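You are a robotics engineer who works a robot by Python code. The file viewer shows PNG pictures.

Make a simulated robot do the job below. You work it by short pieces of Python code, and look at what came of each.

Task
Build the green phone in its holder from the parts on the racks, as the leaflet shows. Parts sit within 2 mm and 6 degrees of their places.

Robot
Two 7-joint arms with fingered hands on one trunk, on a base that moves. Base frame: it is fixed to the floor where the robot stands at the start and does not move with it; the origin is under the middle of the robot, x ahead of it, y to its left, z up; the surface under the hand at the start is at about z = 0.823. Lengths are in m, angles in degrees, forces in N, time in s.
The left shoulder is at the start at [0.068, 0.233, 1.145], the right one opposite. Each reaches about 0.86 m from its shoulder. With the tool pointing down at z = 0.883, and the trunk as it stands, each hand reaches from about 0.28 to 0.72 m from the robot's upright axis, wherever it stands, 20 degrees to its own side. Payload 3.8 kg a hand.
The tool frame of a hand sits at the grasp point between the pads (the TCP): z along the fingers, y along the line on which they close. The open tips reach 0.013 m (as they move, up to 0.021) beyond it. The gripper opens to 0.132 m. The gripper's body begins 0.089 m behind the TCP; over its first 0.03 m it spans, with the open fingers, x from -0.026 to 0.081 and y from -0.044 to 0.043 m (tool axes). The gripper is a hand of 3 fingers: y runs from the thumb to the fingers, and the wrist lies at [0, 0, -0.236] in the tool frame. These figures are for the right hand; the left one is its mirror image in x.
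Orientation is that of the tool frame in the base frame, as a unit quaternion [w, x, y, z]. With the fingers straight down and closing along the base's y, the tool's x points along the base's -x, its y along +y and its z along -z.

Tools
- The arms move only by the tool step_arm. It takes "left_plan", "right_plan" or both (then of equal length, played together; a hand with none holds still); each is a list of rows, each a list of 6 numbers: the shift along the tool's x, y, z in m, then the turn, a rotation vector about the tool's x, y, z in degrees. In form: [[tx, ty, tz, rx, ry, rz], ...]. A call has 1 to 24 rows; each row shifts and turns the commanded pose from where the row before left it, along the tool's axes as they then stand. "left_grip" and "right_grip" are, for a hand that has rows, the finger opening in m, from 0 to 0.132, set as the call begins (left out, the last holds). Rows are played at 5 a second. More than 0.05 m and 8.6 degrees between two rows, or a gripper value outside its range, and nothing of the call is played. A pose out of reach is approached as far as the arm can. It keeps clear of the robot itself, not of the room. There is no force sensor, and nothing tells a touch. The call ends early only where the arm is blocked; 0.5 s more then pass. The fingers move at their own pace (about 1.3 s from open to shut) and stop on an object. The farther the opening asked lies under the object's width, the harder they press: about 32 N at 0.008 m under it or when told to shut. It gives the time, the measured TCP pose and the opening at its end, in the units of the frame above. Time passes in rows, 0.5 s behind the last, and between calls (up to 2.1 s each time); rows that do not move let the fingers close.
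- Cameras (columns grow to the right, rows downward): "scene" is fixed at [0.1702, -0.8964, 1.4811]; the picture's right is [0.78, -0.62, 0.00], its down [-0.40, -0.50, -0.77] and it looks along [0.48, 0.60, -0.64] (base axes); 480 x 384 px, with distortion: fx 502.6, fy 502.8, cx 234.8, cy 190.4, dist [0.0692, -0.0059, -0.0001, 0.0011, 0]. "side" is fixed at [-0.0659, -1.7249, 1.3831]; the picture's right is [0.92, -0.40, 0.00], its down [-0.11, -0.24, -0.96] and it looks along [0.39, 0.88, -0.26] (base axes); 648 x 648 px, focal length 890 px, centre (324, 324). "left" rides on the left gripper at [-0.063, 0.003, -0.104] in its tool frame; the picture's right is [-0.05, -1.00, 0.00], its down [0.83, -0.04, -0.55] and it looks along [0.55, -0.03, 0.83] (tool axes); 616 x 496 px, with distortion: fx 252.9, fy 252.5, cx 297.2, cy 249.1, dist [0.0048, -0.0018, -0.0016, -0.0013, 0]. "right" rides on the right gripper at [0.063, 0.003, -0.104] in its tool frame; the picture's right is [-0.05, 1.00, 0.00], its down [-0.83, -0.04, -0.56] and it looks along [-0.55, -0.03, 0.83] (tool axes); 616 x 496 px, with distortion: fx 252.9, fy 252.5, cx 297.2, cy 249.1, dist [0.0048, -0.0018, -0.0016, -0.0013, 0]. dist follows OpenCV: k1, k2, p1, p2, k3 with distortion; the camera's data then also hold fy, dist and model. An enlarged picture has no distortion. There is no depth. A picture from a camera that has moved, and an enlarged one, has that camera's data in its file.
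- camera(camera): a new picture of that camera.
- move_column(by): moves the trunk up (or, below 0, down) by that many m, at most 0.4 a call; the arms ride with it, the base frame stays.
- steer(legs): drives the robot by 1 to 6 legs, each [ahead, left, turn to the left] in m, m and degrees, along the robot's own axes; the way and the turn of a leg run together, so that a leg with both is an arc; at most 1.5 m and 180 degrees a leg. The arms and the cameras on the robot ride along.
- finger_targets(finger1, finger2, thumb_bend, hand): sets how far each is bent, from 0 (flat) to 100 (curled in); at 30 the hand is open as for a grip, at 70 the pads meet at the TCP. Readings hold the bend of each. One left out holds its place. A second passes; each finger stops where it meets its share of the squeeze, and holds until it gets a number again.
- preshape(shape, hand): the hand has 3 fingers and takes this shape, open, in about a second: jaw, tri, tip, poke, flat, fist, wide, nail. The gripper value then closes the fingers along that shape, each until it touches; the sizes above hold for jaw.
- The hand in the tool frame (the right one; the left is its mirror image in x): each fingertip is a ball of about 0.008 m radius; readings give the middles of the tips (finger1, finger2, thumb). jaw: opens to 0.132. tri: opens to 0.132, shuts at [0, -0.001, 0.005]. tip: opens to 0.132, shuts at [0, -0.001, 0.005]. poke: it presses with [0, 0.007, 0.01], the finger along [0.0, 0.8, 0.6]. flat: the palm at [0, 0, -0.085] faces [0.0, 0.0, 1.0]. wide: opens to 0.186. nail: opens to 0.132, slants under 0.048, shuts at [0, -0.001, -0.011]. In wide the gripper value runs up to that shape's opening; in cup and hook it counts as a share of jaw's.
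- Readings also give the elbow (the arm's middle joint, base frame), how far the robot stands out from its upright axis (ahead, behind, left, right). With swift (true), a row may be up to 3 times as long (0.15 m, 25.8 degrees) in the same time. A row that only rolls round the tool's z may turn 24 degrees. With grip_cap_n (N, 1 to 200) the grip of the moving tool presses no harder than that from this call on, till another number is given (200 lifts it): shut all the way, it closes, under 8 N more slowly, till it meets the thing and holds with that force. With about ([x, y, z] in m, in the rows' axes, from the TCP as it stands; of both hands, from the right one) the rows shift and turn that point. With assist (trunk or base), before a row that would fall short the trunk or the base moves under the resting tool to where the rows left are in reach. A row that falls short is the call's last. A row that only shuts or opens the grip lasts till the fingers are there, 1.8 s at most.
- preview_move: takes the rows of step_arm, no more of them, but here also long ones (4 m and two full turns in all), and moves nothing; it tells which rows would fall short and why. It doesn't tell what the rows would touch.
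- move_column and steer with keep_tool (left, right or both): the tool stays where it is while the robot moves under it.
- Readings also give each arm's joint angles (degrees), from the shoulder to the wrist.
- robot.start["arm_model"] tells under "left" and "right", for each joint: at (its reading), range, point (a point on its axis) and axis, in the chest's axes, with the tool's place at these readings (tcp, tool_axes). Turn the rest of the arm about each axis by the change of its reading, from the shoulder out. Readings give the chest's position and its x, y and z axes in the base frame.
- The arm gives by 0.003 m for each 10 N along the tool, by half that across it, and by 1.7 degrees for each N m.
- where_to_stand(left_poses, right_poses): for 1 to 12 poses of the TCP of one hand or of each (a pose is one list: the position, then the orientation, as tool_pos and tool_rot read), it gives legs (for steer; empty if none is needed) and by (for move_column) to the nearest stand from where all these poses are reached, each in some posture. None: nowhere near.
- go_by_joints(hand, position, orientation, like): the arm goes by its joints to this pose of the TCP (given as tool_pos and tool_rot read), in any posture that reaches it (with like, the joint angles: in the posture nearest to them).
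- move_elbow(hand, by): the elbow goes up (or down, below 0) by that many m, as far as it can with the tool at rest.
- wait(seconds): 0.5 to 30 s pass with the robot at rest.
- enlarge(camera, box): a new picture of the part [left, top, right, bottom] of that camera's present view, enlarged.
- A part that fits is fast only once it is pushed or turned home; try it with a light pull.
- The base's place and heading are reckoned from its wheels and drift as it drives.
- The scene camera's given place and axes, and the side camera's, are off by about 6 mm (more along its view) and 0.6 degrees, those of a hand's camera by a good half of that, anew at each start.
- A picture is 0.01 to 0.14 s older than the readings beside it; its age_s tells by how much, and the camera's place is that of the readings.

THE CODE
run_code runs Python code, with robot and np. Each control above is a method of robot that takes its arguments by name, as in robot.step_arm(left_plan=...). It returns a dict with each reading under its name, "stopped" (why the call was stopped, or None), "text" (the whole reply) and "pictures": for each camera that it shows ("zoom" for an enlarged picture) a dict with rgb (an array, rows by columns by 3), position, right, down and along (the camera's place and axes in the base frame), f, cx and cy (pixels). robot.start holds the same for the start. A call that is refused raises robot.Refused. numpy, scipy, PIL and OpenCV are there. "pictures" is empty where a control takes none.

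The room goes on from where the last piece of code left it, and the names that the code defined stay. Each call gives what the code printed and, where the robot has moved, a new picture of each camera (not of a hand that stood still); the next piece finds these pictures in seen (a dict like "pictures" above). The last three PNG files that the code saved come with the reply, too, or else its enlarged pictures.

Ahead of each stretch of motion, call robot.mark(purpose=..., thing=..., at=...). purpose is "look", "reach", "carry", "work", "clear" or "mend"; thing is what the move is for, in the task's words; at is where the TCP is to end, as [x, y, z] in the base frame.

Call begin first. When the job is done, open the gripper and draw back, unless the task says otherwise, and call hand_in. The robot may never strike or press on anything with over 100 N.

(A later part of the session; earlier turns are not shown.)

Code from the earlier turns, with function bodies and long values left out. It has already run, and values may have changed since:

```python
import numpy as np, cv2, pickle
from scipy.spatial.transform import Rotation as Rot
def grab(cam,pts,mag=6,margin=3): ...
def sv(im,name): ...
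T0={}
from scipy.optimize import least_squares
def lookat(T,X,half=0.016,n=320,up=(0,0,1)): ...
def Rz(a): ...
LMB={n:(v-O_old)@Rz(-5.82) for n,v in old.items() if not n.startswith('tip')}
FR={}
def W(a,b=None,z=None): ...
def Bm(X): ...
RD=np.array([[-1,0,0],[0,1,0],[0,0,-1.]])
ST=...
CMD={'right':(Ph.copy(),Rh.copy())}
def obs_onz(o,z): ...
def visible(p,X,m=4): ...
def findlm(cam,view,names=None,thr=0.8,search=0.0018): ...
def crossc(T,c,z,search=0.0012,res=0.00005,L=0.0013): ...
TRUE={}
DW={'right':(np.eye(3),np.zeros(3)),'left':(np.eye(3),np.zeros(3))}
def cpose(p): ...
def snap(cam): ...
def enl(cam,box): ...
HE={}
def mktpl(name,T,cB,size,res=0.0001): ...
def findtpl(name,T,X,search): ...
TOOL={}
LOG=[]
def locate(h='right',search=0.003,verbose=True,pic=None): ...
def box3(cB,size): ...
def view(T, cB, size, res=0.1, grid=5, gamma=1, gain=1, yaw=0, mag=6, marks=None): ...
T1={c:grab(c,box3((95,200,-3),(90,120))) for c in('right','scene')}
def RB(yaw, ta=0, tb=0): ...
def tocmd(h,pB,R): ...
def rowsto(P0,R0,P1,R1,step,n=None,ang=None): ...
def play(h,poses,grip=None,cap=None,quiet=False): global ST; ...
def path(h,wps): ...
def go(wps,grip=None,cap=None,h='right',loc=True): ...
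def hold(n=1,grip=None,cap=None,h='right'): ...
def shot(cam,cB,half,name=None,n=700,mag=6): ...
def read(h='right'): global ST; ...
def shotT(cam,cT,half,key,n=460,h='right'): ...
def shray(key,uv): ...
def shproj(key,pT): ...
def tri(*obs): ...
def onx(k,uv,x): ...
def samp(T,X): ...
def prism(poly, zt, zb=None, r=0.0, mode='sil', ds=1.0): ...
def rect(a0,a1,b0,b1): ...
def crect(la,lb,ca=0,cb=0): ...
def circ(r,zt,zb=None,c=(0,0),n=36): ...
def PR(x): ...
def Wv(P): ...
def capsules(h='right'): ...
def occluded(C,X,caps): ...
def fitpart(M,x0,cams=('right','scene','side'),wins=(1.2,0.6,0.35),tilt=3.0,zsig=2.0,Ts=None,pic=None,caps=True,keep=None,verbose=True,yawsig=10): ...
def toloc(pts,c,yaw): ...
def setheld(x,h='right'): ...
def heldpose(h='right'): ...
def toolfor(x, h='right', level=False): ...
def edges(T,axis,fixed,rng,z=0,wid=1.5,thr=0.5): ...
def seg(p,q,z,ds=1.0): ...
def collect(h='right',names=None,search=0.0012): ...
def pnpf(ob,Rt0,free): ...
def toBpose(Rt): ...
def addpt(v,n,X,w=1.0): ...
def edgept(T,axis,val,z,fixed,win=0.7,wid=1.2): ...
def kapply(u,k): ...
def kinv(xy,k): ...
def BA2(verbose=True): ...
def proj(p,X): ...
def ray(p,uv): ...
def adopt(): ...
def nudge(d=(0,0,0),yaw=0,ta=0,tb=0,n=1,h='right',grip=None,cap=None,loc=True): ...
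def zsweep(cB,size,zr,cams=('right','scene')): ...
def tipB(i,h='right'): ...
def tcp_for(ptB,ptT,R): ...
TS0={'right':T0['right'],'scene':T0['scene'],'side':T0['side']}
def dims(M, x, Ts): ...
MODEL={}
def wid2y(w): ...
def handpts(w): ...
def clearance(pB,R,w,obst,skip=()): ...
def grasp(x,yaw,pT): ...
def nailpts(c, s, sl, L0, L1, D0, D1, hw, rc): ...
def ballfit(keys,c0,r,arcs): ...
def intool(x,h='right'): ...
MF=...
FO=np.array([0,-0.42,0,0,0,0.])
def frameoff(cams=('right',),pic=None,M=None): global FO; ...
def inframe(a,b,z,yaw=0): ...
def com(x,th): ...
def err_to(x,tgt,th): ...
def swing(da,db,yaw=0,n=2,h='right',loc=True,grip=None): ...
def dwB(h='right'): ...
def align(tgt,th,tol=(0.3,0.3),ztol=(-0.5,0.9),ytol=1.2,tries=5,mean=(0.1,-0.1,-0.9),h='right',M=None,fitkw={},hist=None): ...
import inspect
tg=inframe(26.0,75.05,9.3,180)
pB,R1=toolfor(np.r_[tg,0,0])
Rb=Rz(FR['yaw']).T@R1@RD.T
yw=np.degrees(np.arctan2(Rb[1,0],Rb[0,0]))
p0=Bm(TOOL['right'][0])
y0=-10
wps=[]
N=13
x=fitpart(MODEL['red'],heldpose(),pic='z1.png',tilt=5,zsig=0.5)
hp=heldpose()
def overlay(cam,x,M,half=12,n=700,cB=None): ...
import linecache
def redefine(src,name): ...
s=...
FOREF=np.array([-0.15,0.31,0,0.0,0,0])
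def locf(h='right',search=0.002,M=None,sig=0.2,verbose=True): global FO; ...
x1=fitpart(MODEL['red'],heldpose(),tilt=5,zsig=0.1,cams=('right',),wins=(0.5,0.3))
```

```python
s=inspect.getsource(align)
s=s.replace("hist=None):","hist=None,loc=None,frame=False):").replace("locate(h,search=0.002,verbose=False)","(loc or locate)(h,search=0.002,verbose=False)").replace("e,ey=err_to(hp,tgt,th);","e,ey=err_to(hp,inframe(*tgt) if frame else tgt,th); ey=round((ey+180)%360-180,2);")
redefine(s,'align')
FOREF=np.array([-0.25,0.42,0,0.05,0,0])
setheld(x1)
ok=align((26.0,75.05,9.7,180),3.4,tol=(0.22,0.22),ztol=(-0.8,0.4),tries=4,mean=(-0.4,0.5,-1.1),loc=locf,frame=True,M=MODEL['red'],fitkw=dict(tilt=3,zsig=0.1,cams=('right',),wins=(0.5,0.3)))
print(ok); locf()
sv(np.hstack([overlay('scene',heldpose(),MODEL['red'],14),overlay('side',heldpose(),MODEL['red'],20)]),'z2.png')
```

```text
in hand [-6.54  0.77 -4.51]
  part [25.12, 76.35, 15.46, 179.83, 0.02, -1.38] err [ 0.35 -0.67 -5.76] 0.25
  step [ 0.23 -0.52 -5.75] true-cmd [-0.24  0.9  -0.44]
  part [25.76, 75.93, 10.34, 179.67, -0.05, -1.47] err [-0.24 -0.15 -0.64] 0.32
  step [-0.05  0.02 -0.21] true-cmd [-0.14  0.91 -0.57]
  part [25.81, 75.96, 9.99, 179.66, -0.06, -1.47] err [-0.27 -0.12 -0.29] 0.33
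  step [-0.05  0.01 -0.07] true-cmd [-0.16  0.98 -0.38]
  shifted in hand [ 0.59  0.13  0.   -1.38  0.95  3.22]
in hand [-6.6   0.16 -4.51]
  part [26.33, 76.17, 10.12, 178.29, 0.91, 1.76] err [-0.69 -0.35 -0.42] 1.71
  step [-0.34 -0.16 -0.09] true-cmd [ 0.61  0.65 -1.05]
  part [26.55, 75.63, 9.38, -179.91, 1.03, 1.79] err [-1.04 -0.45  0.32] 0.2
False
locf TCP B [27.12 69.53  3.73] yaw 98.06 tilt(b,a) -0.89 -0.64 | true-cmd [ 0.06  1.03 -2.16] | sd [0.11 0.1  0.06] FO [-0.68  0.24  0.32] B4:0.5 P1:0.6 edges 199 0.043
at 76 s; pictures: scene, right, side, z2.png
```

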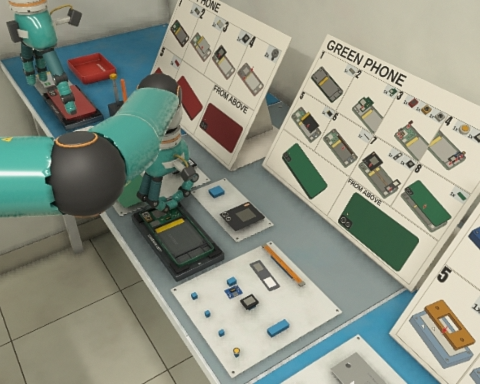

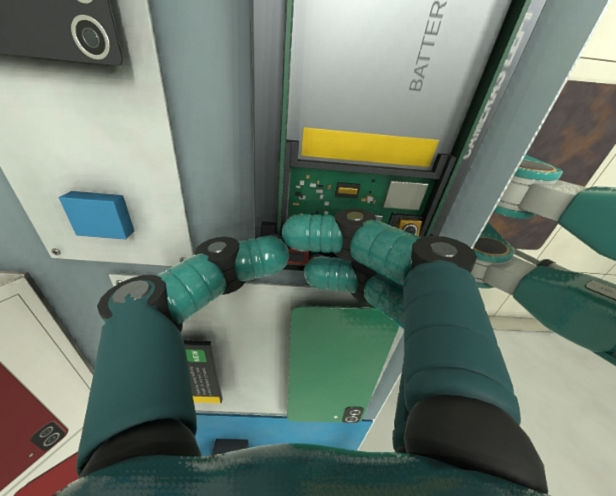

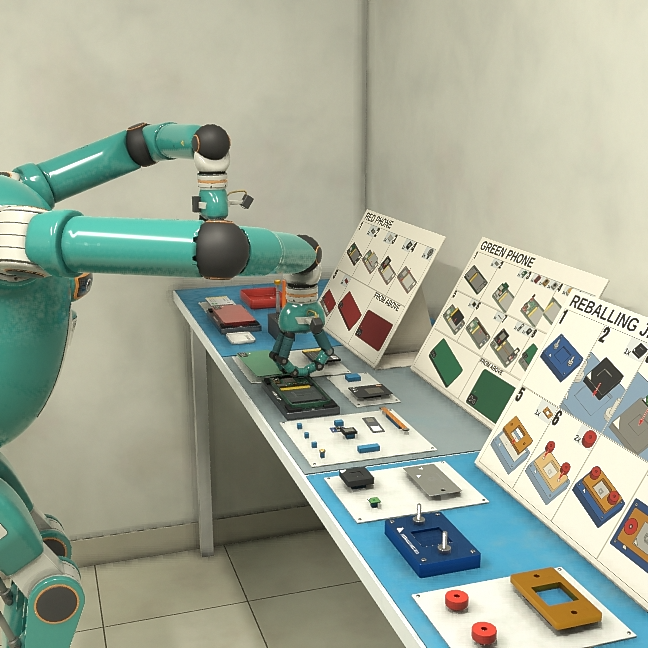

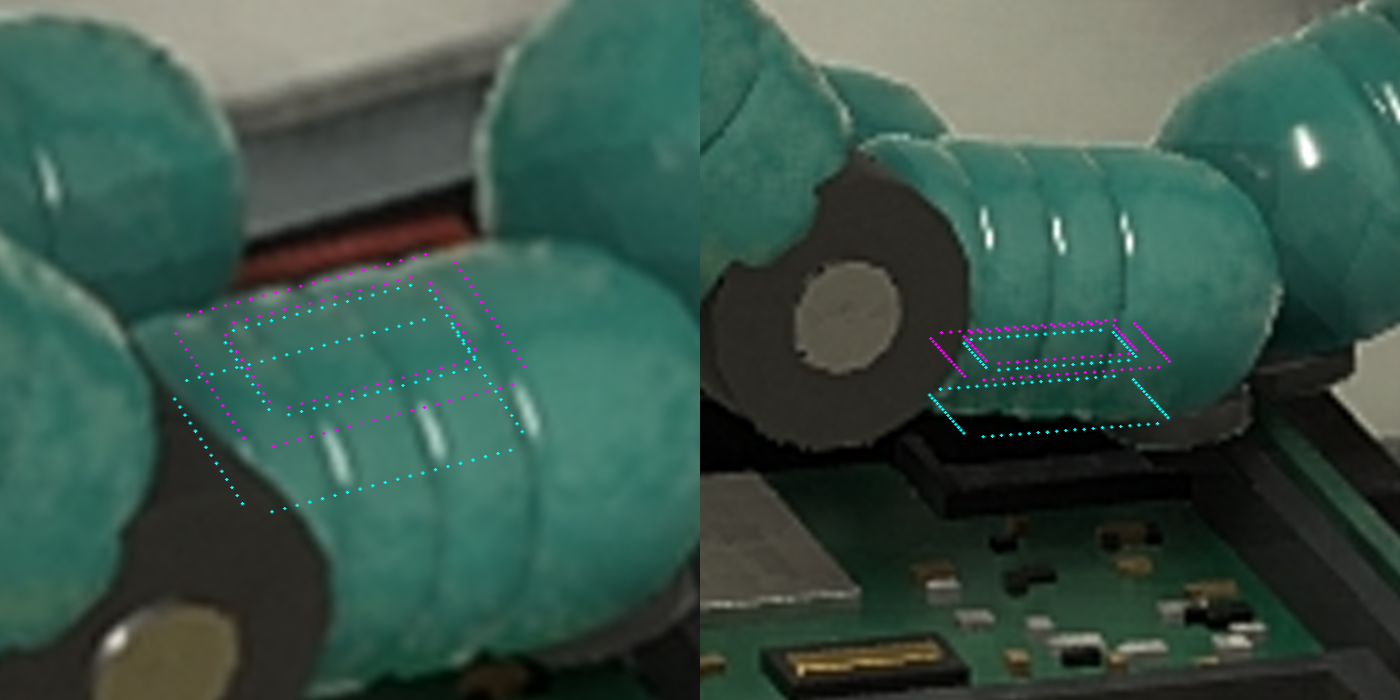

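```python
print(type(T0), list(T0.keys()) if isinstance(T0,dict) else len(T0))
for nm,TT in (('T0',T0),('TS0',TS0),('T1',T1)):
    for k,v in (TT.items() if isinstance(TT,dict) else [('',TT)]):
        try: print(nm,k,len(v),np.round(Bm(cpose(v[0])[1]),1))
        except Exception as e: print(nm,k,'?',e)
print({k:np.round(v*1000,1).tolist() for k,v in LMB.items()})
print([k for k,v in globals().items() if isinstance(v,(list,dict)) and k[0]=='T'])
print(np.unique(np.round(MF[:,[2,3,4,5]],2),axis=0), MF.shape)
for l in LOG[-12:]: print(np.round(Bm(l[1]),2),np.round(Bm(l[3]),2))
DW['right']=(np.eye(3),Rz(FR['yaw'])@np.array([-0.3,0.8,-0.7])/1000)
locate(search=0.003,pic='z1.png')
```

```text
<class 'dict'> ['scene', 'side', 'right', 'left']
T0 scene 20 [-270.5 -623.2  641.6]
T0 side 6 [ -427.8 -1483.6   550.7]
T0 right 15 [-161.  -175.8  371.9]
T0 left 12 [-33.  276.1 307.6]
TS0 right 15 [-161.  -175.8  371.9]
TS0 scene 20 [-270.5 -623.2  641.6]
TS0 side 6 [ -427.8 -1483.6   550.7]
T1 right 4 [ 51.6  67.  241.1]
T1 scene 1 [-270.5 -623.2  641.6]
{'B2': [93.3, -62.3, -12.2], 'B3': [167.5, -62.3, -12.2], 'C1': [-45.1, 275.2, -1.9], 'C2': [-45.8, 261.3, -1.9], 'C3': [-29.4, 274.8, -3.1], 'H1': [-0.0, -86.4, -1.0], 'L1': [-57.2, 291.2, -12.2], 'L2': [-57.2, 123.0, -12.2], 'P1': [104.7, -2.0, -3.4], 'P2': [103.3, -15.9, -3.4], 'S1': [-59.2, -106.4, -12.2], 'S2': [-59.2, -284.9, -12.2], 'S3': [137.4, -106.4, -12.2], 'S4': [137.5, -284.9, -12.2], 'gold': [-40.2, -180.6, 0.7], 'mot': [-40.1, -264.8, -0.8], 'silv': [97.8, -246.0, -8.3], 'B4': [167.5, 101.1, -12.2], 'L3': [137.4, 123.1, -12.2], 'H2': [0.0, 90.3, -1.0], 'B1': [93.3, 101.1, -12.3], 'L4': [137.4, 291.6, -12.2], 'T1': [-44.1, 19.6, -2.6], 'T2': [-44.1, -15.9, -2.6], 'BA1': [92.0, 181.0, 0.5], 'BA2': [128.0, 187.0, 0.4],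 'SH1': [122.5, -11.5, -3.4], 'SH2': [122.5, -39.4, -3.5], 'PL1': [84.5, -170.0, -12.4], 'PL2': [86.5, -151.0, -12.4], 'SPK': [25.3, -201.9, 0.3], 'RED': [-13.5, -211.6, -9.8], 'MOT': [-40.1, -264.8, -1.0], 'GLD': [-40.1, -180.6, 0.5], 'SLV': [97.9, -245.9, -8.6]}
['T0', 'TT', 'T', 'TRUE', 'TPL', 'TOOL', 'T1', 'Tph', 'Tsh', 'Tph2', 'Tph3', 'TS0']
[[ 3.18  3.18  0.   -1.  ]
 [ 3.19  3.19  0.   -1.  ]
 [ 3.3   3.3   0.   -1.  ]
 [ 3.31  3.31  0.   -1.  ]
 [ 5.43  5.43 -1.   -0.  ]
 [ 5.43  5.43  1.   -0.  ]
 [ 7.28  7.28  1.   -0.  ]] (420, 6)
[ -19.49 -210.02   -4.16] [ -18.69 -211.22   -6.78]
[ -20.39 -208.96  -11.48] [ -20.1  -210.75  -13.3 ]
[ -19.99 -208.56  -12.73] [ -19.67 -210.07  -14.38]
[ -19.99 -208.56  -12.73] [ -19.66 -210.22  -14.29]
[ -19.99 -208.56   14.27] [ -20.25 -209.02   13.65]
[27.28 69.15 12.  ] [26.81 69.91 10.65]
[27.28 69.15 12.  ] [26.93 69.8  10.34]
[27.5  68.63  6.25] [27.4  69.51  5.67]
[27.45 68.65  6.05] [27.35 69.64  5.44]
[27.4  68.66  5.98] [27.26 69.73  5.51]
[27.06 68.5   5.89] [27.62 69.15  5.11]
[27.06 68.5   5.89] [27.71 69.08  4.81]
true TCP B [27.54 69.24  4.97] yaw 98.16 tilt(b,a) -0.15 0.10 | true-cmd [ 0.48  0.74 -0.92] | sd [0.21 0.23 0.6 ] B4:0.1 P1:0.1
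at 76 s; pictures: z1.png
```

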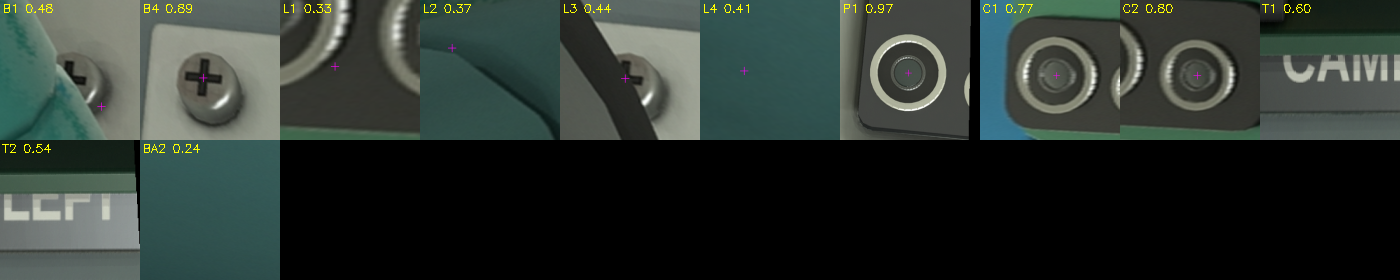

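```python
ims=[]
for nm in ('Tph','Tph2','Tph3','Tsh'):
    TT=globals()[nm]; TT=TT['right'] if isinstance(TT,dict) else TT
    print(nm,len(TT),np.round(Bm(cpose(TT[0])[1]),1))
    if nm=='Tsh': continue
    xf=fitpart(MF,np.zeros(6),Ts={'right':TT},tilt=0.003,zsig=0.01,wins=(0.5,0.3,0.2),caps=False)
    ims.append(view(TT,(0,2,0),(90,180),res=0.15,grid=10))
    for fx in (-15,0,15): print(' b edges at a',fx,edges(TT,1,fx,(12,36),0))
    for fx in (22,26): print(' a edges at b',fx,edges(TT,0,fx,(-36,-20),0),'|',edges(TT,0,fx,(20,36),0))
sv(np.vstack(ims[:2]),'z1.png'); sv(ims[2],'z2.png')
```

```text
Tph 8 [ 51.6  67.  241.1]
part a,b,z [ 0.03 -0.01 -0.  ] yaw 0.06 tilt(a,b) 0.00 0.00 sd [0.04 0.03 0.01 0.04 0.   0.  ] [('right', 191, 0.016)]
 b edges at a -15 slope -0.18: 
 b edges at a 0 slope -0.18: 
 b edges at a 15 slope -0.18: 18.87(6.7) 28.83(0.6) 29.88(9.9) 30.72(12.8) 31.02(1.1) 33.30(8.5) 34.17(1.8) 34.95(7.3)
 a edges at b 22 slope -0.33:  | slope -0.10: 27.17(0.6) 27.77(4.2) 28.01(12.3) 29.12(2.0) 32.15(1.7) 34.37(9.1) 34.61(2.2)
 a edges at b 26 slope -0.33:  | slope -0.10: 27.14(0.7) 27.74(4.9) 28.01(13.5) 29.03(16.5) 29.30(1.5) 32.03(2.9) 32.27(4.1) 34.19(4.1) 34.43(8.0)
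Tph2 12 [-64.9  60.9 114.5]
part a,b,z [-0.02  0.02  0.  ] yaw -0.04 tilt(a,b) -0.00 0.00 sd [0.02 0.02 0.01 0.02 0.   0.  ] [('right', 338, 0.039)]
 b edges at a -15 slope -0.32: 18.90(8.8) 19.14(1.8) 28.77(1.0) 29.82(10.2) 30.33(10.9) 31.95(0.9) 32.34(1.0) 33.24(14.6)
 b edges at a 0 slope -0.32: 18.87(7.5) 19.20(0.6) 28.65(1.9) 28.92(1.1) 29.82(7.2) 30.30(4.5)
 b edges at a 15 slope -0.32: 13.95(2.4) 14.61(2.4) 14.91(5.0) 15.24(3.7) 15.63(1.7) 16.08(1.9) 17.22(1.5) 25.47(0.6) 26.43(0.7) 27.21(0.8) 28.02(0.6) 28.53(0.6) 28.80(0.7) 29.49(0.9) 30.18(0.6) 31.14(0.7) 31.65(1.6) 32.04(1.0) 32.40(3.4) 32.67(3.3) 33.78(2.3) 34.59(1.0) 34.86(1.0) 35.25(2.2)
 a edges at b 22 slope 0.32: -35.70(0.5) -34.80(6.6) -33.27(7.0) -33.03(7.2) -31.95(0.8) -31.56(0.7) -31.05(2.9) -29.55(0.5) -28.44(4.7) -28.11(8.3) -27.81(1.6) -27.45(0.8) | slope 0.81: 25.10(1.0) 26.54(1.1) 27.29(2.0) 27.98(2.9) 30.38(0.6) 31.58(0.7) 32.15(0.9) 32.48(0.6) 34.55(4.1) 34.85(4.5) 35.39(0.9)
 a edges at b 26 slope 0.32: -34.80(6.1) -33.27(6.7) -33.00(2.3) -32.04(1.0) -31.20(5.0) -30.03(1.5) -28.44(13.6) -28.11(7.3) -27.36(1.9) -26.88(1.4) | slope 0.81: 21.92(0.6) 23.99(0.8) 24.68(1.2) 25.31(1.8) 26.30(2.0) 27.98(6.1) 29.48(9.9) 29.84(1.3) 32.12(5.9) 32.45(1.9) 34.07(0.8) 35.33(6.3)
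Tph3 12 [-65.9  59.  109.4]
part a,b,z [-0.  0. -0.] yaw 0.00 tilt(a,b) 0.00 -0.00 sd [0.02 0.02 0.01 0.02 0.   0.  ] [('right', 313, 0.035)]
 b edges at a -15 slope -0.32: 18.81(8.9) 19.11(1.8) 29.01(0.7) 29.55(4.6) 29.79(9.9) 30.30(9.0) 31.20(0.6) 31.83(0.6) 32.64(6.1) 33.81(0.7) 34.44(1.0) 35.28(15.1)
 b edges at a 0 slope -0.32: 14.07(0.9) 14.97(0.6) 17.31(0.9) 18.84(2.0) 19.23(1.1) 19.68(1.2) 27.21(0.7) 27.90(0.8) 29.10(1.2) 29.79(0.8) 30.48(1.2) 30.93(1.3) 31.29(1.3) 32.34(1.9) 32.58(3.8) 35.64(2.3)
 b edges at a 15 slope -0.32: 12.09(3.4) 12.72(2.3) 13.29(0.9) 17.52(1.6) 17.82(3.6) 18.84(0.8) 29.61(0.6) 30.12(0.6) 31.05(0.8) 31.32(0.6) 31.77(1.0) 32.25(1.2) 32.82(2.8) 33.24(1.5) 33.90(1.0) 34.20(1.0) 35.40(0.9)
 a edges at b 22 slope 0.35: -34.62(6.7) -33.09(7.4) -32.85(7.7) -31.80(0.8) -31.41(0.8) -30.90(3.4) -29.46(0.5) -28.32(4.8) -28.08(8.6) -27.75(1.8) -27.36(0.7) | slope 0.86: 22.55(2.1) 23.03(1.6) 23.63(5.2) 28.01(5.7) 30.50(0.7) 31.70(0.6) 32.36(1.2) 32.75(0.6) 34.91(5.0) 35.27(0.9) 35.54(1.5)
 a edges at b 26 slope 0.35: -34.86(2.0) -34.62(6.3) -33.09(6.9) -32.82(3.3) -31.89(0.9) -31.44(0.5) -31.02(4.8) -30.78(1.1) -29.94(1.6) -29.49(0.7) -28.32(12.3) -28.08(7.5) -27.78(1.2) -27.24(2.0) -26.82(1.6) | slope 0.86: 20.99(1.9) 22.34(2.2) 28.07(6.7) 29.54(9.6) 29.90(0.9) 32.33(5.9) 32.69(1.8) 34.55(0.8) 35.57(7.2)
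Tsh 1 [-270.5 -623.2  641.6]
at 76 s; pictures: z1.png, z2.png
```

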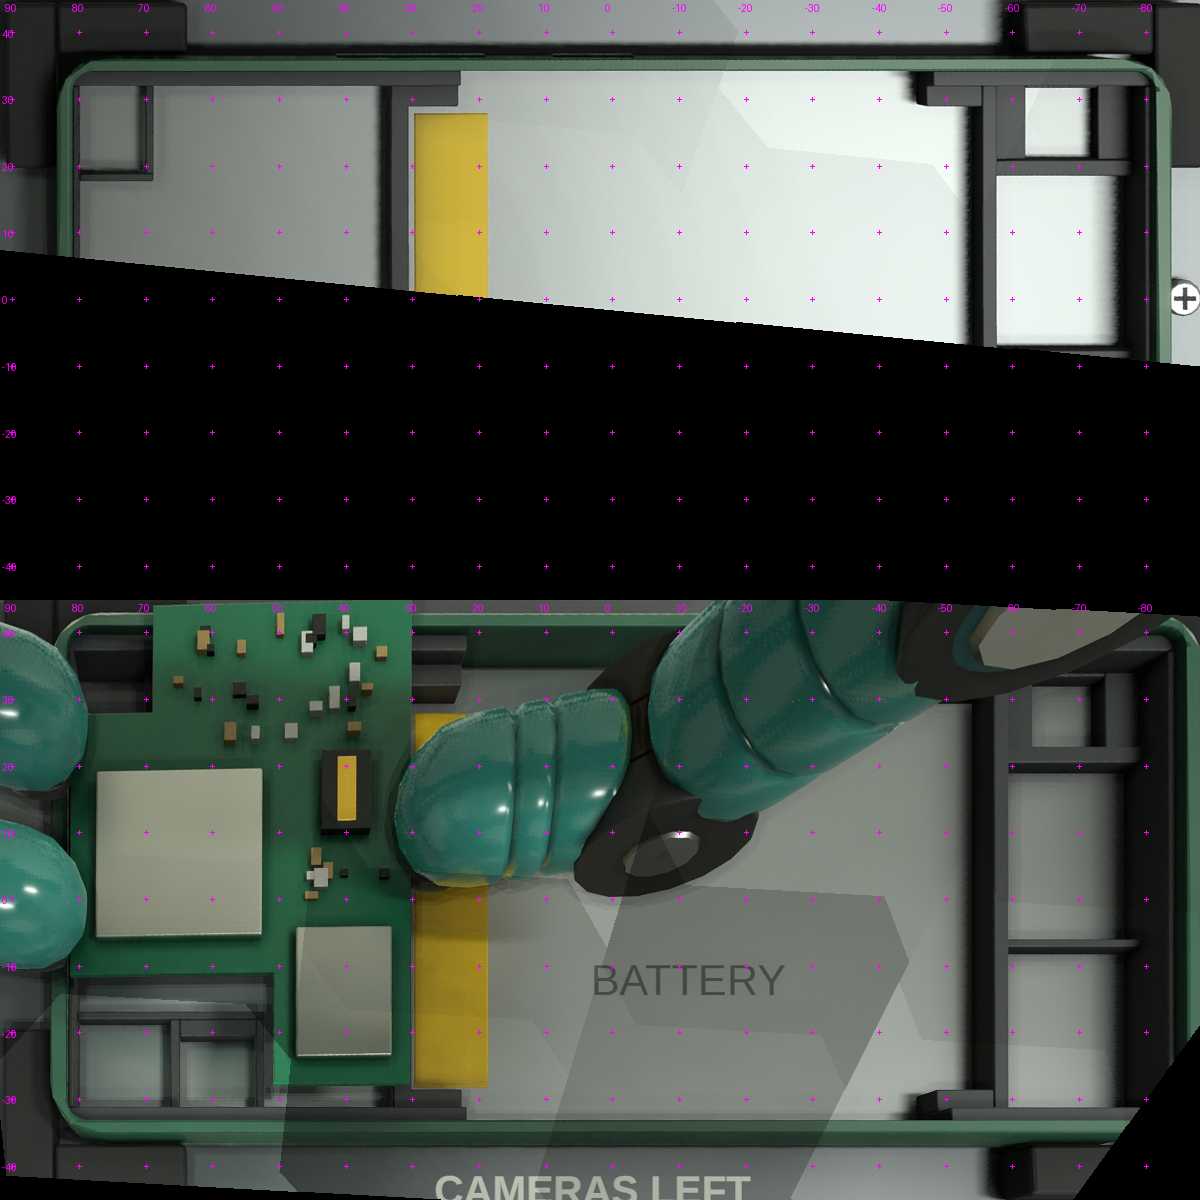

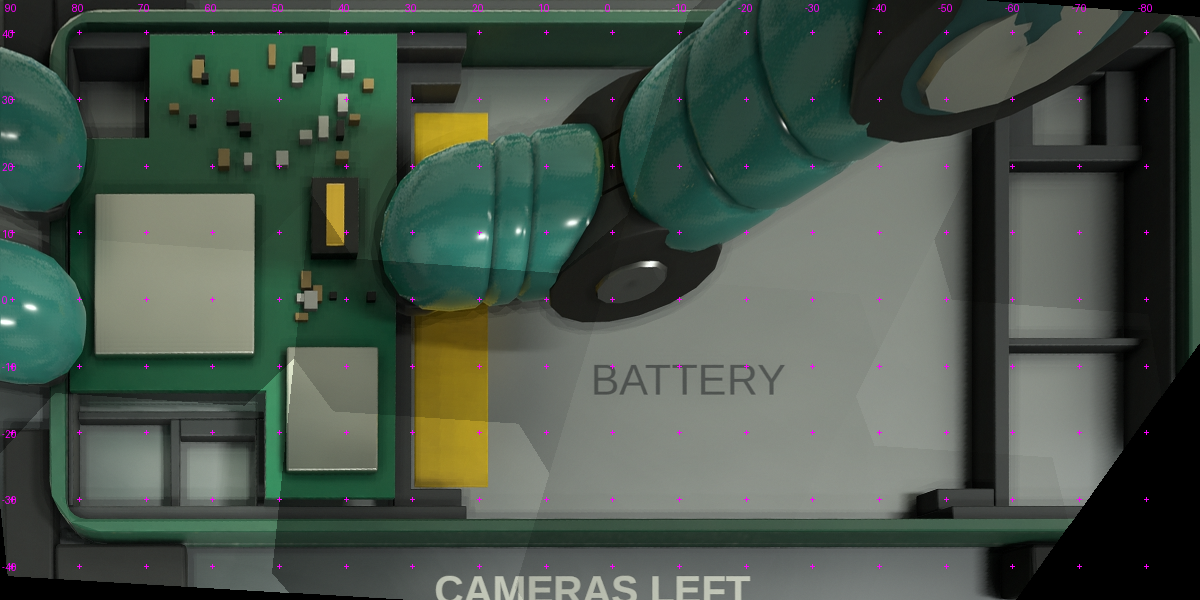

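```python
MY=prism(rect(-28.08,28.02,18.85,29.83),0.0,ds=0.5)
s=inspect.getsource(locate); s=s.replace("res=0.00008); thr=0.8","res=0.00008); thr=0.72"); redefine(s,'locate')
MF2=np.vstack([MY,MF[np.abs(MF[:,2]-5.43)<0.01]])
FO=FOREF.copy()
s=inspect.getsource(locf); s=s.replace("MF if M is None else M","MF2 if M is None else M").replace("verbose=False)\n    _,L","verbose=False,pic=pic)\n    _,L").replace("verbose=True):","verbose=True,pic=None):"); redefine(s,'locf')
for i in range(2):
    DW['right']=(np.eye(3),Rz(FR['yaw'])@np.array([-0.3,0.8,-0.7])/1000)
    locf(search=0.003,pic='z3.png')
hp=heldpose(); print(np.round(hp,2))
x1=fitpart(MODEL['red'],hp,tilt=5,zsig=0.1,cams=('right',),wins=(0.8,0.5,0.3),pic='z1.png'); print(intool(x1))
sv(np.hstack([overlay('scene',x1,MODEL['red'],14),overlay('right',x1,MODEL['red'],12)]),'z2.png')
```

```text
locf TCP B [27.62 69.14  5.19] yaw 98.20 tilt(b,a) -0.01 0.21 | true-cmd [ 0.57  0.64 -0.7 ] | sd [0.08 0.06 0.05] FO [-0.41  0.1  -0.01] B4:0.7 P1:0.8 C1:1.4 C2:1.0 edges 289 0.033
locf TCP B [27.65 69.14  4.92] yaw 98.21 tilt(b,a) -0.12 0.29 | true-cmd [ 0.59  0.64 -0.97] | sd [0.07 0.06 0.05] FO [-0.28  0.03  0.16] B4:0.7 P1:0.5 C1:0.2 C2:1.1 edges 296 0.04
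[  26.54   75.63    9.46 -179.91    1.01    1.81]
part a,b,z [26.51 75.63  9.46] yaw -179.64 tilt(a,b) 1.09 2.35 sd [0.08 0.06 0.07 1.85 0.83 2.64] [('right', 58, 0.032)]
[-6.61  0.18 -4.51]
at 76 s; pictures: z3.png, z1.png, z2.png
```

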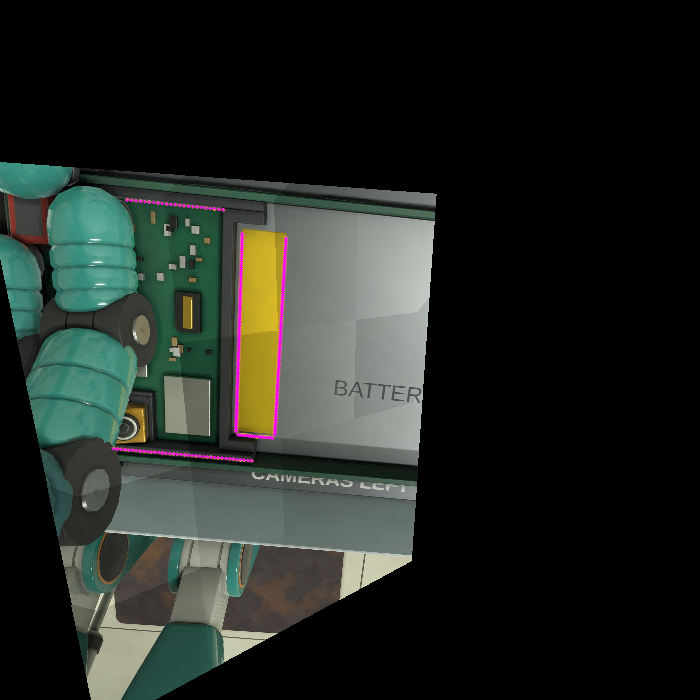

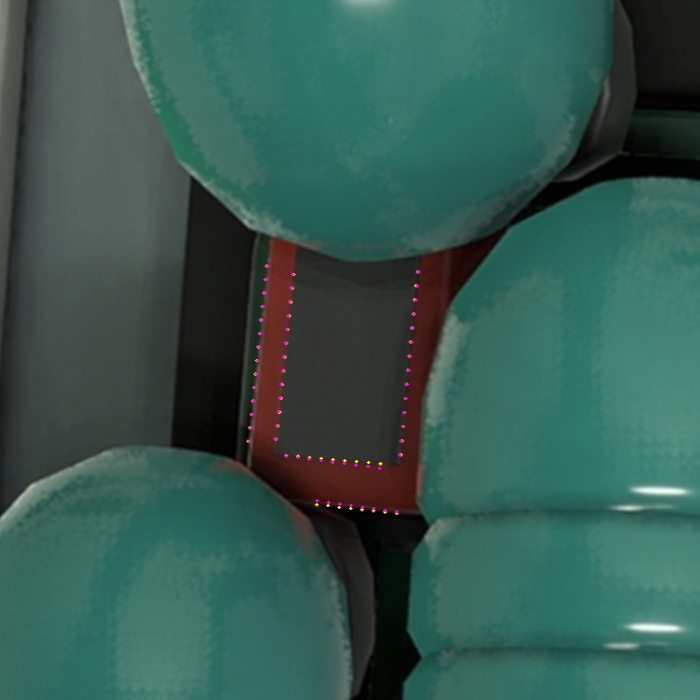

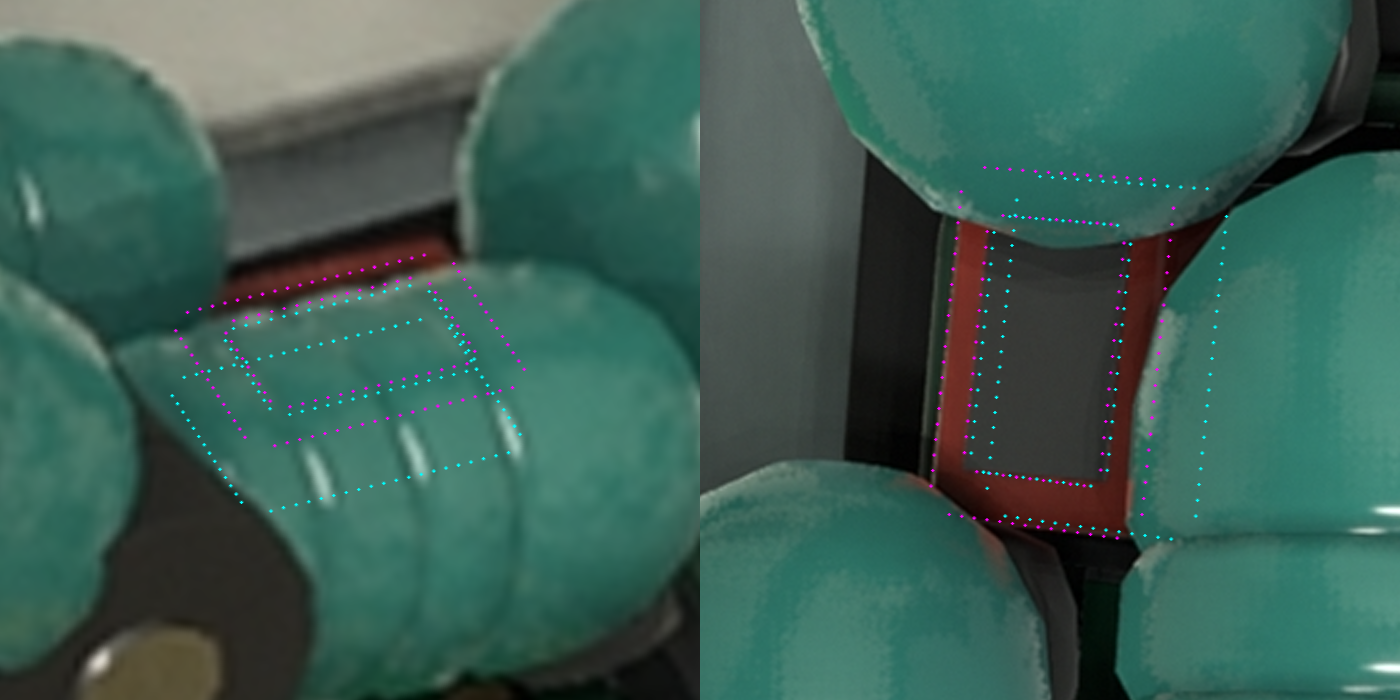

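```python
for nm in ('Tph','Tph2','Tph3'):
    TT=globals()[nm]; TT=TT['right'] if isinstance(TT,dict) else TT
    print(nm,'b at a=26 z7.3',edges(TT,1,26,(78,88),7.3))
    print(nm,'b at a=-24 z7.3',edges(TT,1,-24,(78,88),7.3))
    print(nm,'a at b=62 z7.3',edges(TT,0,62,(30,40),7.3))
    print(nm,'a at b=68 z7.3',edges(TT,0,68,(30,40),7.3))
for i in range(2):
    Tn=grab('right',box3((20,60,3),(60,70)))
    print('now b at a=26 z7.3',edges(Tn,1,26,(78,88),7.3))
    print('now a at b=66 z7.3',edges(Tn,0,66,(30,40),7.3))
    print('now a at b=56 z7.3',edges(Tn,0,56,(30,40),7.3))
    print('now a at b=40 z7.3',edges(Tn,0,40,(30,40),7.3))
    print('now b at a=15 z0',edges(Tn,1,15,(26,36),0))
sv(view(Tn,(22,66,7.3),(40,50),res=0.05,gamma=0.7),'z3.png')
print(ST['right_fingertips'])
```

```text
Tph b at a=26 z7.3 slope 0.07: 79.62(9.4) 79.98(1.0) 80.43(5.9) 80.70(8.6) 81.15(3.2) 81.45(2.2) 82.41(2.9) 83.07(13.4) 83.64(1.8) 84.51(3.1) 85.17(2.0)
Tph b at a=-24 z7.3 slope 0.07: 
Tph a at b=62 z7.3 slope -0.07: 30.87(0.7) 31.26(0.7) 32.70(10.6) 34.89(9.6) 36.33(6.7) 37.11(9.6) 38.61(5.8)
Tph a at b=68 z7.3 slope -0.07: 30.87(0.6) 32.70(7.1) 34.65(3.9) 34.89(9.3) 36.33(5.9) 36.63(9.5) 37.14(6.3) 37.83(6.5)
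Tph2 b at a=26 z7.3 slope 0.21: 78.90(4.2) 79.74(0.8) 80.37(0.8) 80.64(0.7) 81.18(0.6) 81.54(0.7) 84.63(0.6) 85.26(0.6) 86.46(0.9) 87.15(0.6) 87.66(0.6)
Tph2 b at a=-24 z7.3 slope 0.21: 78.81(7.3) 79.62(2.6) 79.92(3.3) 80.43(12.9) 80.73(9.2) 82.71(5.9) 82.95(20.8) 83.88(2.5) 84.33(1.5) 85.29(0.9) 86.28(1.8) 86.58(2.0) 86.91(1.9) 87.27(2.0) 87.63(2.0)
Tph2 a at b=62 z7.3 slope 0.93: 30.18(3.1) 30.93(4.9) 31.77(1.6) 33.75(4.8) 34.41(2.5) 37.17(2.6) 37.44(3.3) 38.16(8.0) 38.52(1.4)
Tph2 a at b=68 z7.3 slope 0.93: 31.08(1.4) 32.43(0.9) 33.15(2.5) 34.38(3.1) 35.91(1.6) 36.24(3.7) 36.99(1.4) 37.32(5.8) 39.21(12.5)
Tph3 b at a=26 z7.3 slope 0.23: 78.54(1.1) 78.81(3.3) 79.53(1.7) 80.10(1.4) 80.34(7.0) 80.70(3.9) 81.12(1.4) 81.75(1.2) 82.86(1.0) 83.70(0.7) 84.27(0.5) 84.66(0.7)
Tph3 b at a=-24 z7.3 slope 0.23: 78.57(8.9) 78.81(2.8) 79.50(1.5) 79.80(4.2) 80.31(11.7) 80.67(9.2) 82.62(6.2) 82.89(18.2) 83.76(2.5) 84.24(1.4) 85.38(0.9) 86.70(2.6) 87.03(2.1) 87.36(2.4) 87.75(2.5)
Tph3 a at b=62 z7.3 slope 0.99: 32.88(10.6) 33.39(0.9) 34.47(8.6) 35.94(6.5) 36.30(9.9) 37.17(0.7) 37.74(9.5) 38.07(1.6)
Tph3 a at b=68 z7.3 slope 0.99: 30.87(1.5) 32.88(8.3) 34.47(8.3) 35.94(7.2) 36.30(14.6) 39.03(12.0)
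now b at a=26 z7.3 slope 0.77: 80.40(4.4) 81.54(4.1) 81.81(9.5) 82.23(4.5) 82.53(11.4) 82.83(0.7) 83.91(0.6) 84.57(0.5) 85.68(0.7) 86.01(8.1) 87.57(1.1)
now a at b=66 z7.3 slope 0.03: 33.39(4.4) 34.05(10.0) 34.86(4.2) 35.31(2.1) 35.64(2.3) 36.45(0.8) 36.93(1.3) 37.32(1.2) 38.64(0.5)
now a at b=56 z7.3 slope 0.03: 30.84(1.7) 31.41(1.5) 32.19(5.2) 32.79(9.1) 33.60(0.5) 34.02(0.9) 35.01(13.4) 36.48(5.3) 36.75(12.6) 37.74(7.2)
now a at b=40 z7.3 slope 0.03: 31.41(1.3) 31.83(1.7) 32.22(10.3) 32.76(8.0) 33.69(0.8) 34.14(1.1) 35.04(18.3) 36.54(7.6) 36.78(11.7) 37.14(7.9) 37.77(6.2) 38.01(5.1)
now b at a=15 z0 slope 0.25: 29.84(12.8) 30.44(0.8) 31.28(12.1) 32.15(5.7) 34.76(11.5) 35.18(2.4) 35.66(2.6)
now b at a=26 z7.3 slope 0.77: 80.40(4.5) 81.54(4.2) 81.78(9.7) 82.23(4.6) 82.53(11.6) 82.83(0.7) 83.88(0.7) 85.68(0.6) 86.01(8.2) 87.57(1.2)
now a at b=66 z7.3 slope 0.03: 33.30(4.4) 33.57(4.4) 34.05(10.2) 34.65(1.7) 34.89(4.3) 35.31(2.1) 35.64(2.3) 36.45(0.6) 36.93(1.3) 37.32(1.3)
now a at b=56 z7.3 slope 0.03: 30.81(1.7) 31.41(1.4) 32.19(5.2) 32.79(9.3) 33.60(0.5) 34.02(0.9) 35.01(13.7) 36.48(5.4) 36.75(12.8) 37.74(7.3)
now a at b=40 z7.3 slope 0.03: 31.44(1.4) 31.86(1.7) 32.22(10.4) 32.76(8.1) 33.69(0.9) 34.11(1.2) 35.04(18.4) 36.54(7.6) 36.78(11.9) 37.14(7.8) 37.77(6.0)
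now b at a=15 z0 slope 0.25: 29.87(13.1) 30.44(0.9) 31.28(12.3) 32.15(5.8) 34.76(11.7) 35.21(2.4) 35.66(2.6)
[[0.0116, 0.0028, -0.0117], [-0.0115, 0.0114, -0.0109], [-0.0005, -0.0114, -0.0113]]
at 76 s; pictures: z3.png
```

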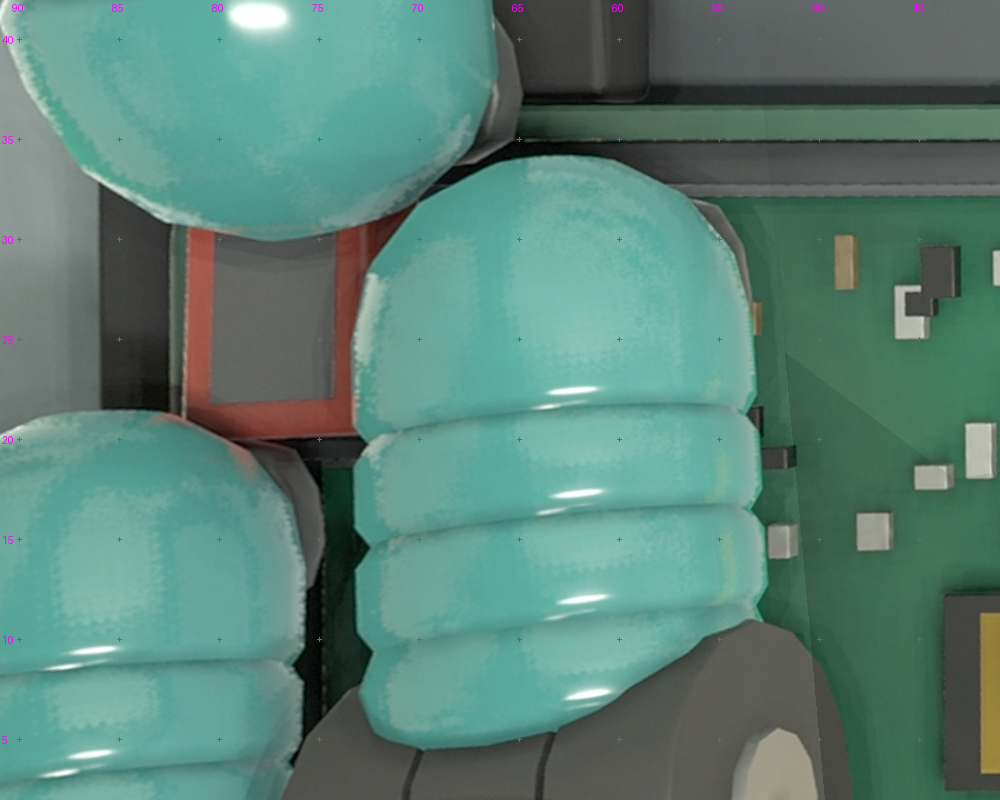

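```python
MF3=np.vstack([MY,seg((34.9,-20),(34.9,62),7.3,ds=0.7)])
FOREF=np.array([-0.1,0.2,0,0.0,0,0])
for i in range(3):
    FO=FOREF.copy()
    DW['right']=(np.eye(3),Rz(FR['yaw'])@np.array([0.3,0.7,-0.7])/1000)
    locf(search=0.003,M=MF3)
Tn=grab('right',box3((20,60,3),(60,70)))
print('now b at a=26 z7.3',edges(Tn,1,26,(78,88),7.3))
print('now a at b=56 z7.3',edges(Tn,0,56,(30,40),7.3))
x1=fitpart(MODEL['red'],heldpose(),tilt=5,zsig=0.1,cams=('right',),wins=(0.8,0.5,0.3)); print(intool(x1), inframe(26.0,75.05,0))
far=(MODEL['red'][:,5]<-0.9)&(MODEL['red'][:,2]==0)
x2=fitpart(MODEL['red'],heldpose(),tilt=5,zsig=2,cams=('right','scene'),wins=(0.8,0.5,0.3),caps=False,keep=lambda c,M:(far&(M[:,0]<2.5)&(M[:,0]>-4.5)) if c=='scene' else (M[:,0]>-3.0),pic='z1.png'); print(intool(x2))
sv(np.hstack([overlay('scene',x1,MODEL['red'],14),overlay('scene',np.r_[inframe(0,0,0),0,0],np.vstack([MY,seg((34.9,-20),(34.9,62),7.3),seg((-34.9,-20),(-34.9,62),7.3),seg((-30,83,),(30,83),6.9)]),50,cB=(0,50,4))]),'z2.png')
```

```text
locf TCP B [27.35 69.25  5.85] yaw 98.12 tilt(b,a) 0.16 -0.08 | true-cmd [ 0.29  0.75 -0.04] | sd [0.09 0.06 0.06] FO [-0.33  0.4  -0.13] B4:2.4 P1:1.8 C1:0.4 C2:0.4 edges 366 0.05
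locf TCP B [27.35 69.25  5.85] yaw 98.12 tilt(b,a) 0.16 -0.08 | true-cmd [ 0.29  0.75 -0.04] | sd [0.09 0.06 0.06] FO [-0.33  0.4  -0.13] B4:2.4 P1:1.8 C1:0.4 C2:0.4 edges 366 0.048
locf TCP B [27.35 69.25  5.85] yaw 98.12 tilt(b,a) 0.16 -0.08 | true-cmd [ 0.29  0.75 -0.04] | sd [0.09 0.06 0.06] FO [-0.33  0.4  -0.13] B4:2.4 P1:1.8 C1:0.4 C2:0.4 edges 366 0.049
now b at a=26 z7.3 slope 0.75: 81.15(4.2) 82.32(4.1) 82.56(9.3) 82.98(4.7) 83.31(10.6) 84.72(0.7) 86.46(0.7) 86.79(7.8)
now a at b=56 z7.3 slope 0.03: 30.27(1.6) 30.81(1.6) 31.86(7.0) 32.19(1.4) 32.46(7.8) 33.30(0.6) 33.75(1.1) 34.71(13.7) 36.21(5.4) 36.48(12.0) 37.47(6.7)
part a,b,z [26.25 75.78 10.36] yaw -179.72 tilt(a,b) 0.73 2.64 sd [0.08 0.06 0.07 1.85 0.83 2.65] [('right', 58, 0.032)]
[-6.61  0.18 -4.51] [25.84054637 75.39004784  0.         -0.13089997]
part a,b,z [26.24 75.78 10.36] yaw -179.93 tilt(a,b) 0.72 2.22 sd [0.09 0.37 0.52 1.34 1.   2.02] [('right', 66, 0.037), ('scene', 12, 0.009)]
[-6.62  0.19 -4.51]
at 76 s; pictures: z1.png, z2.png
```

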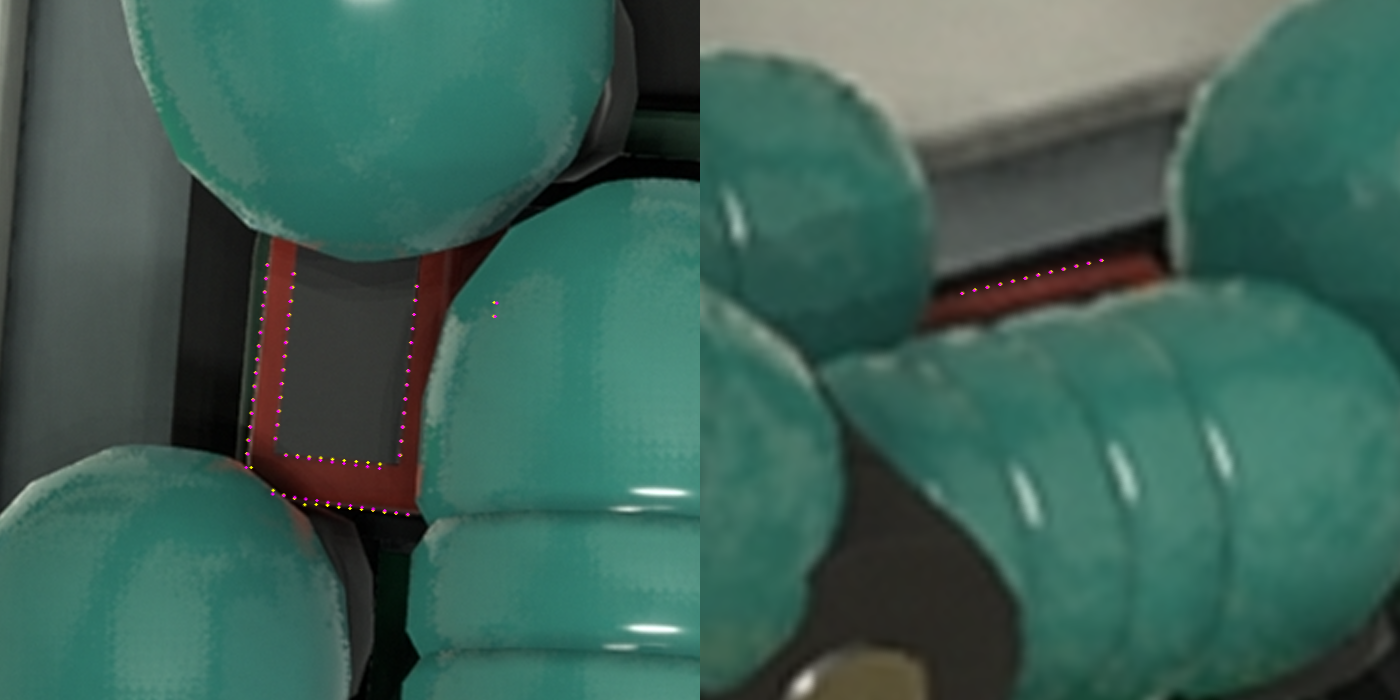

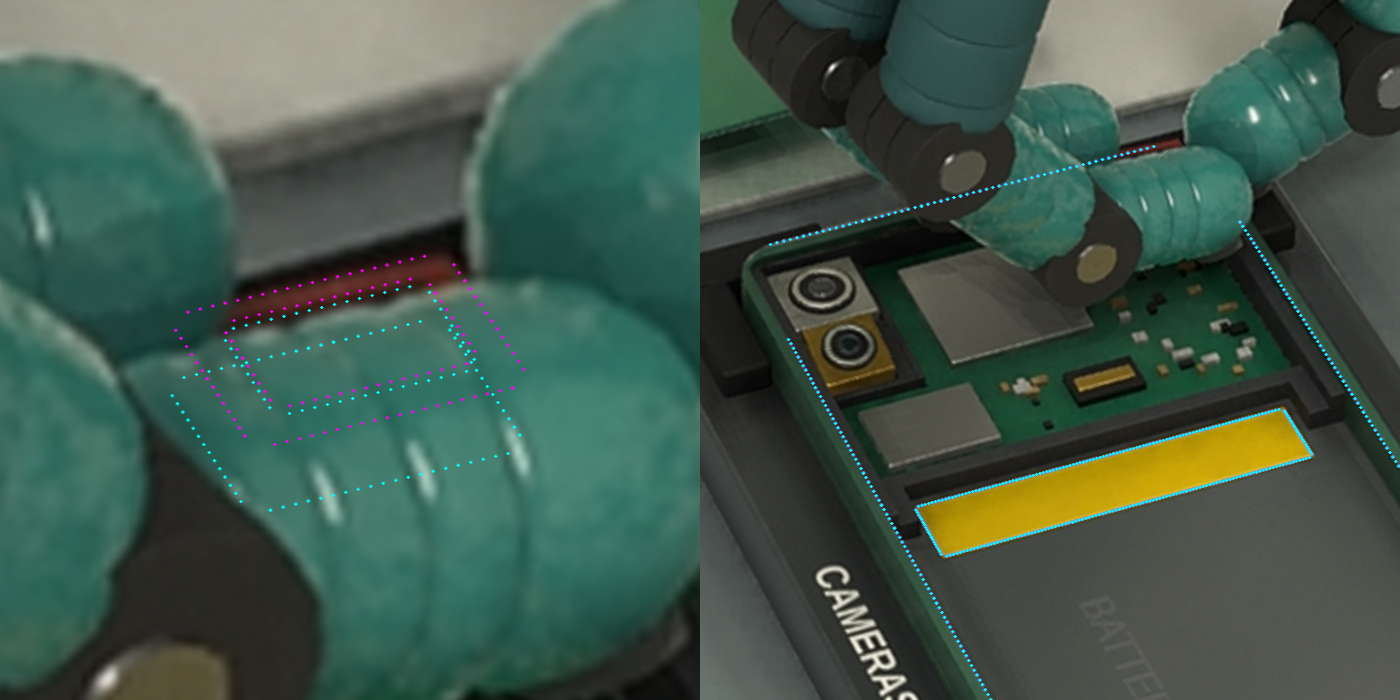

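```python
setheld(x1)
def locR(h='right',search=0.003,verbose=False):
    global FO
    FO=FOREF.copy(); return locf(h,search=search,M=MF3,verbose=True)
fk_=dict(tilt=3,zsig=0.1,cams=('right',),wins=(0.8,0.5,0.3))
ok=align((26.0,74.98,9.7,180),3.4,tol=(0.22,0.22),ztol=(-0.7,0.5),tries=1,hist=[np.array([0.1,0.8,-0.3]),dwB()],loc=locR,frame=True,M=MODEL['red'],fitkw=fk_)
print(ok)
sv(np.hstack([overlay('scene',heldpose(),MODEL['red'],14),overlay('right',heldpose(),MODEL['red'],12)]),'z2.png')
```

```text
in hand [-6.61  0.18 -4.51]
  part [26.25, 75.78, 10.36, -179.72, 0.73, 2.64] err [-0.33 -0.48 -0.66] -0.41
locf TCP B [26.8  68.58  5.01] yaw 98.12 tilt(b,a) 0.18 -0.07 | true-cmd [-0.02  0.59 -0.35] | sd [0.09 0.06 0.06] FO [-0.32  0.47 -0.15] B4:3.2 P1:2.2 C1:0.4 C2:0.4 edges 367 0.053
  step [-0.23 -0.5  -0.53] true-cmd [-0.02  0.59 -0.35]
  part [25.7, 75.11, 9.51, -179.72, 0.74, 2.66] err [0.25 0.24 0.19] -0.43
False
at 77 s; pictures: scene, side, z2.png
```

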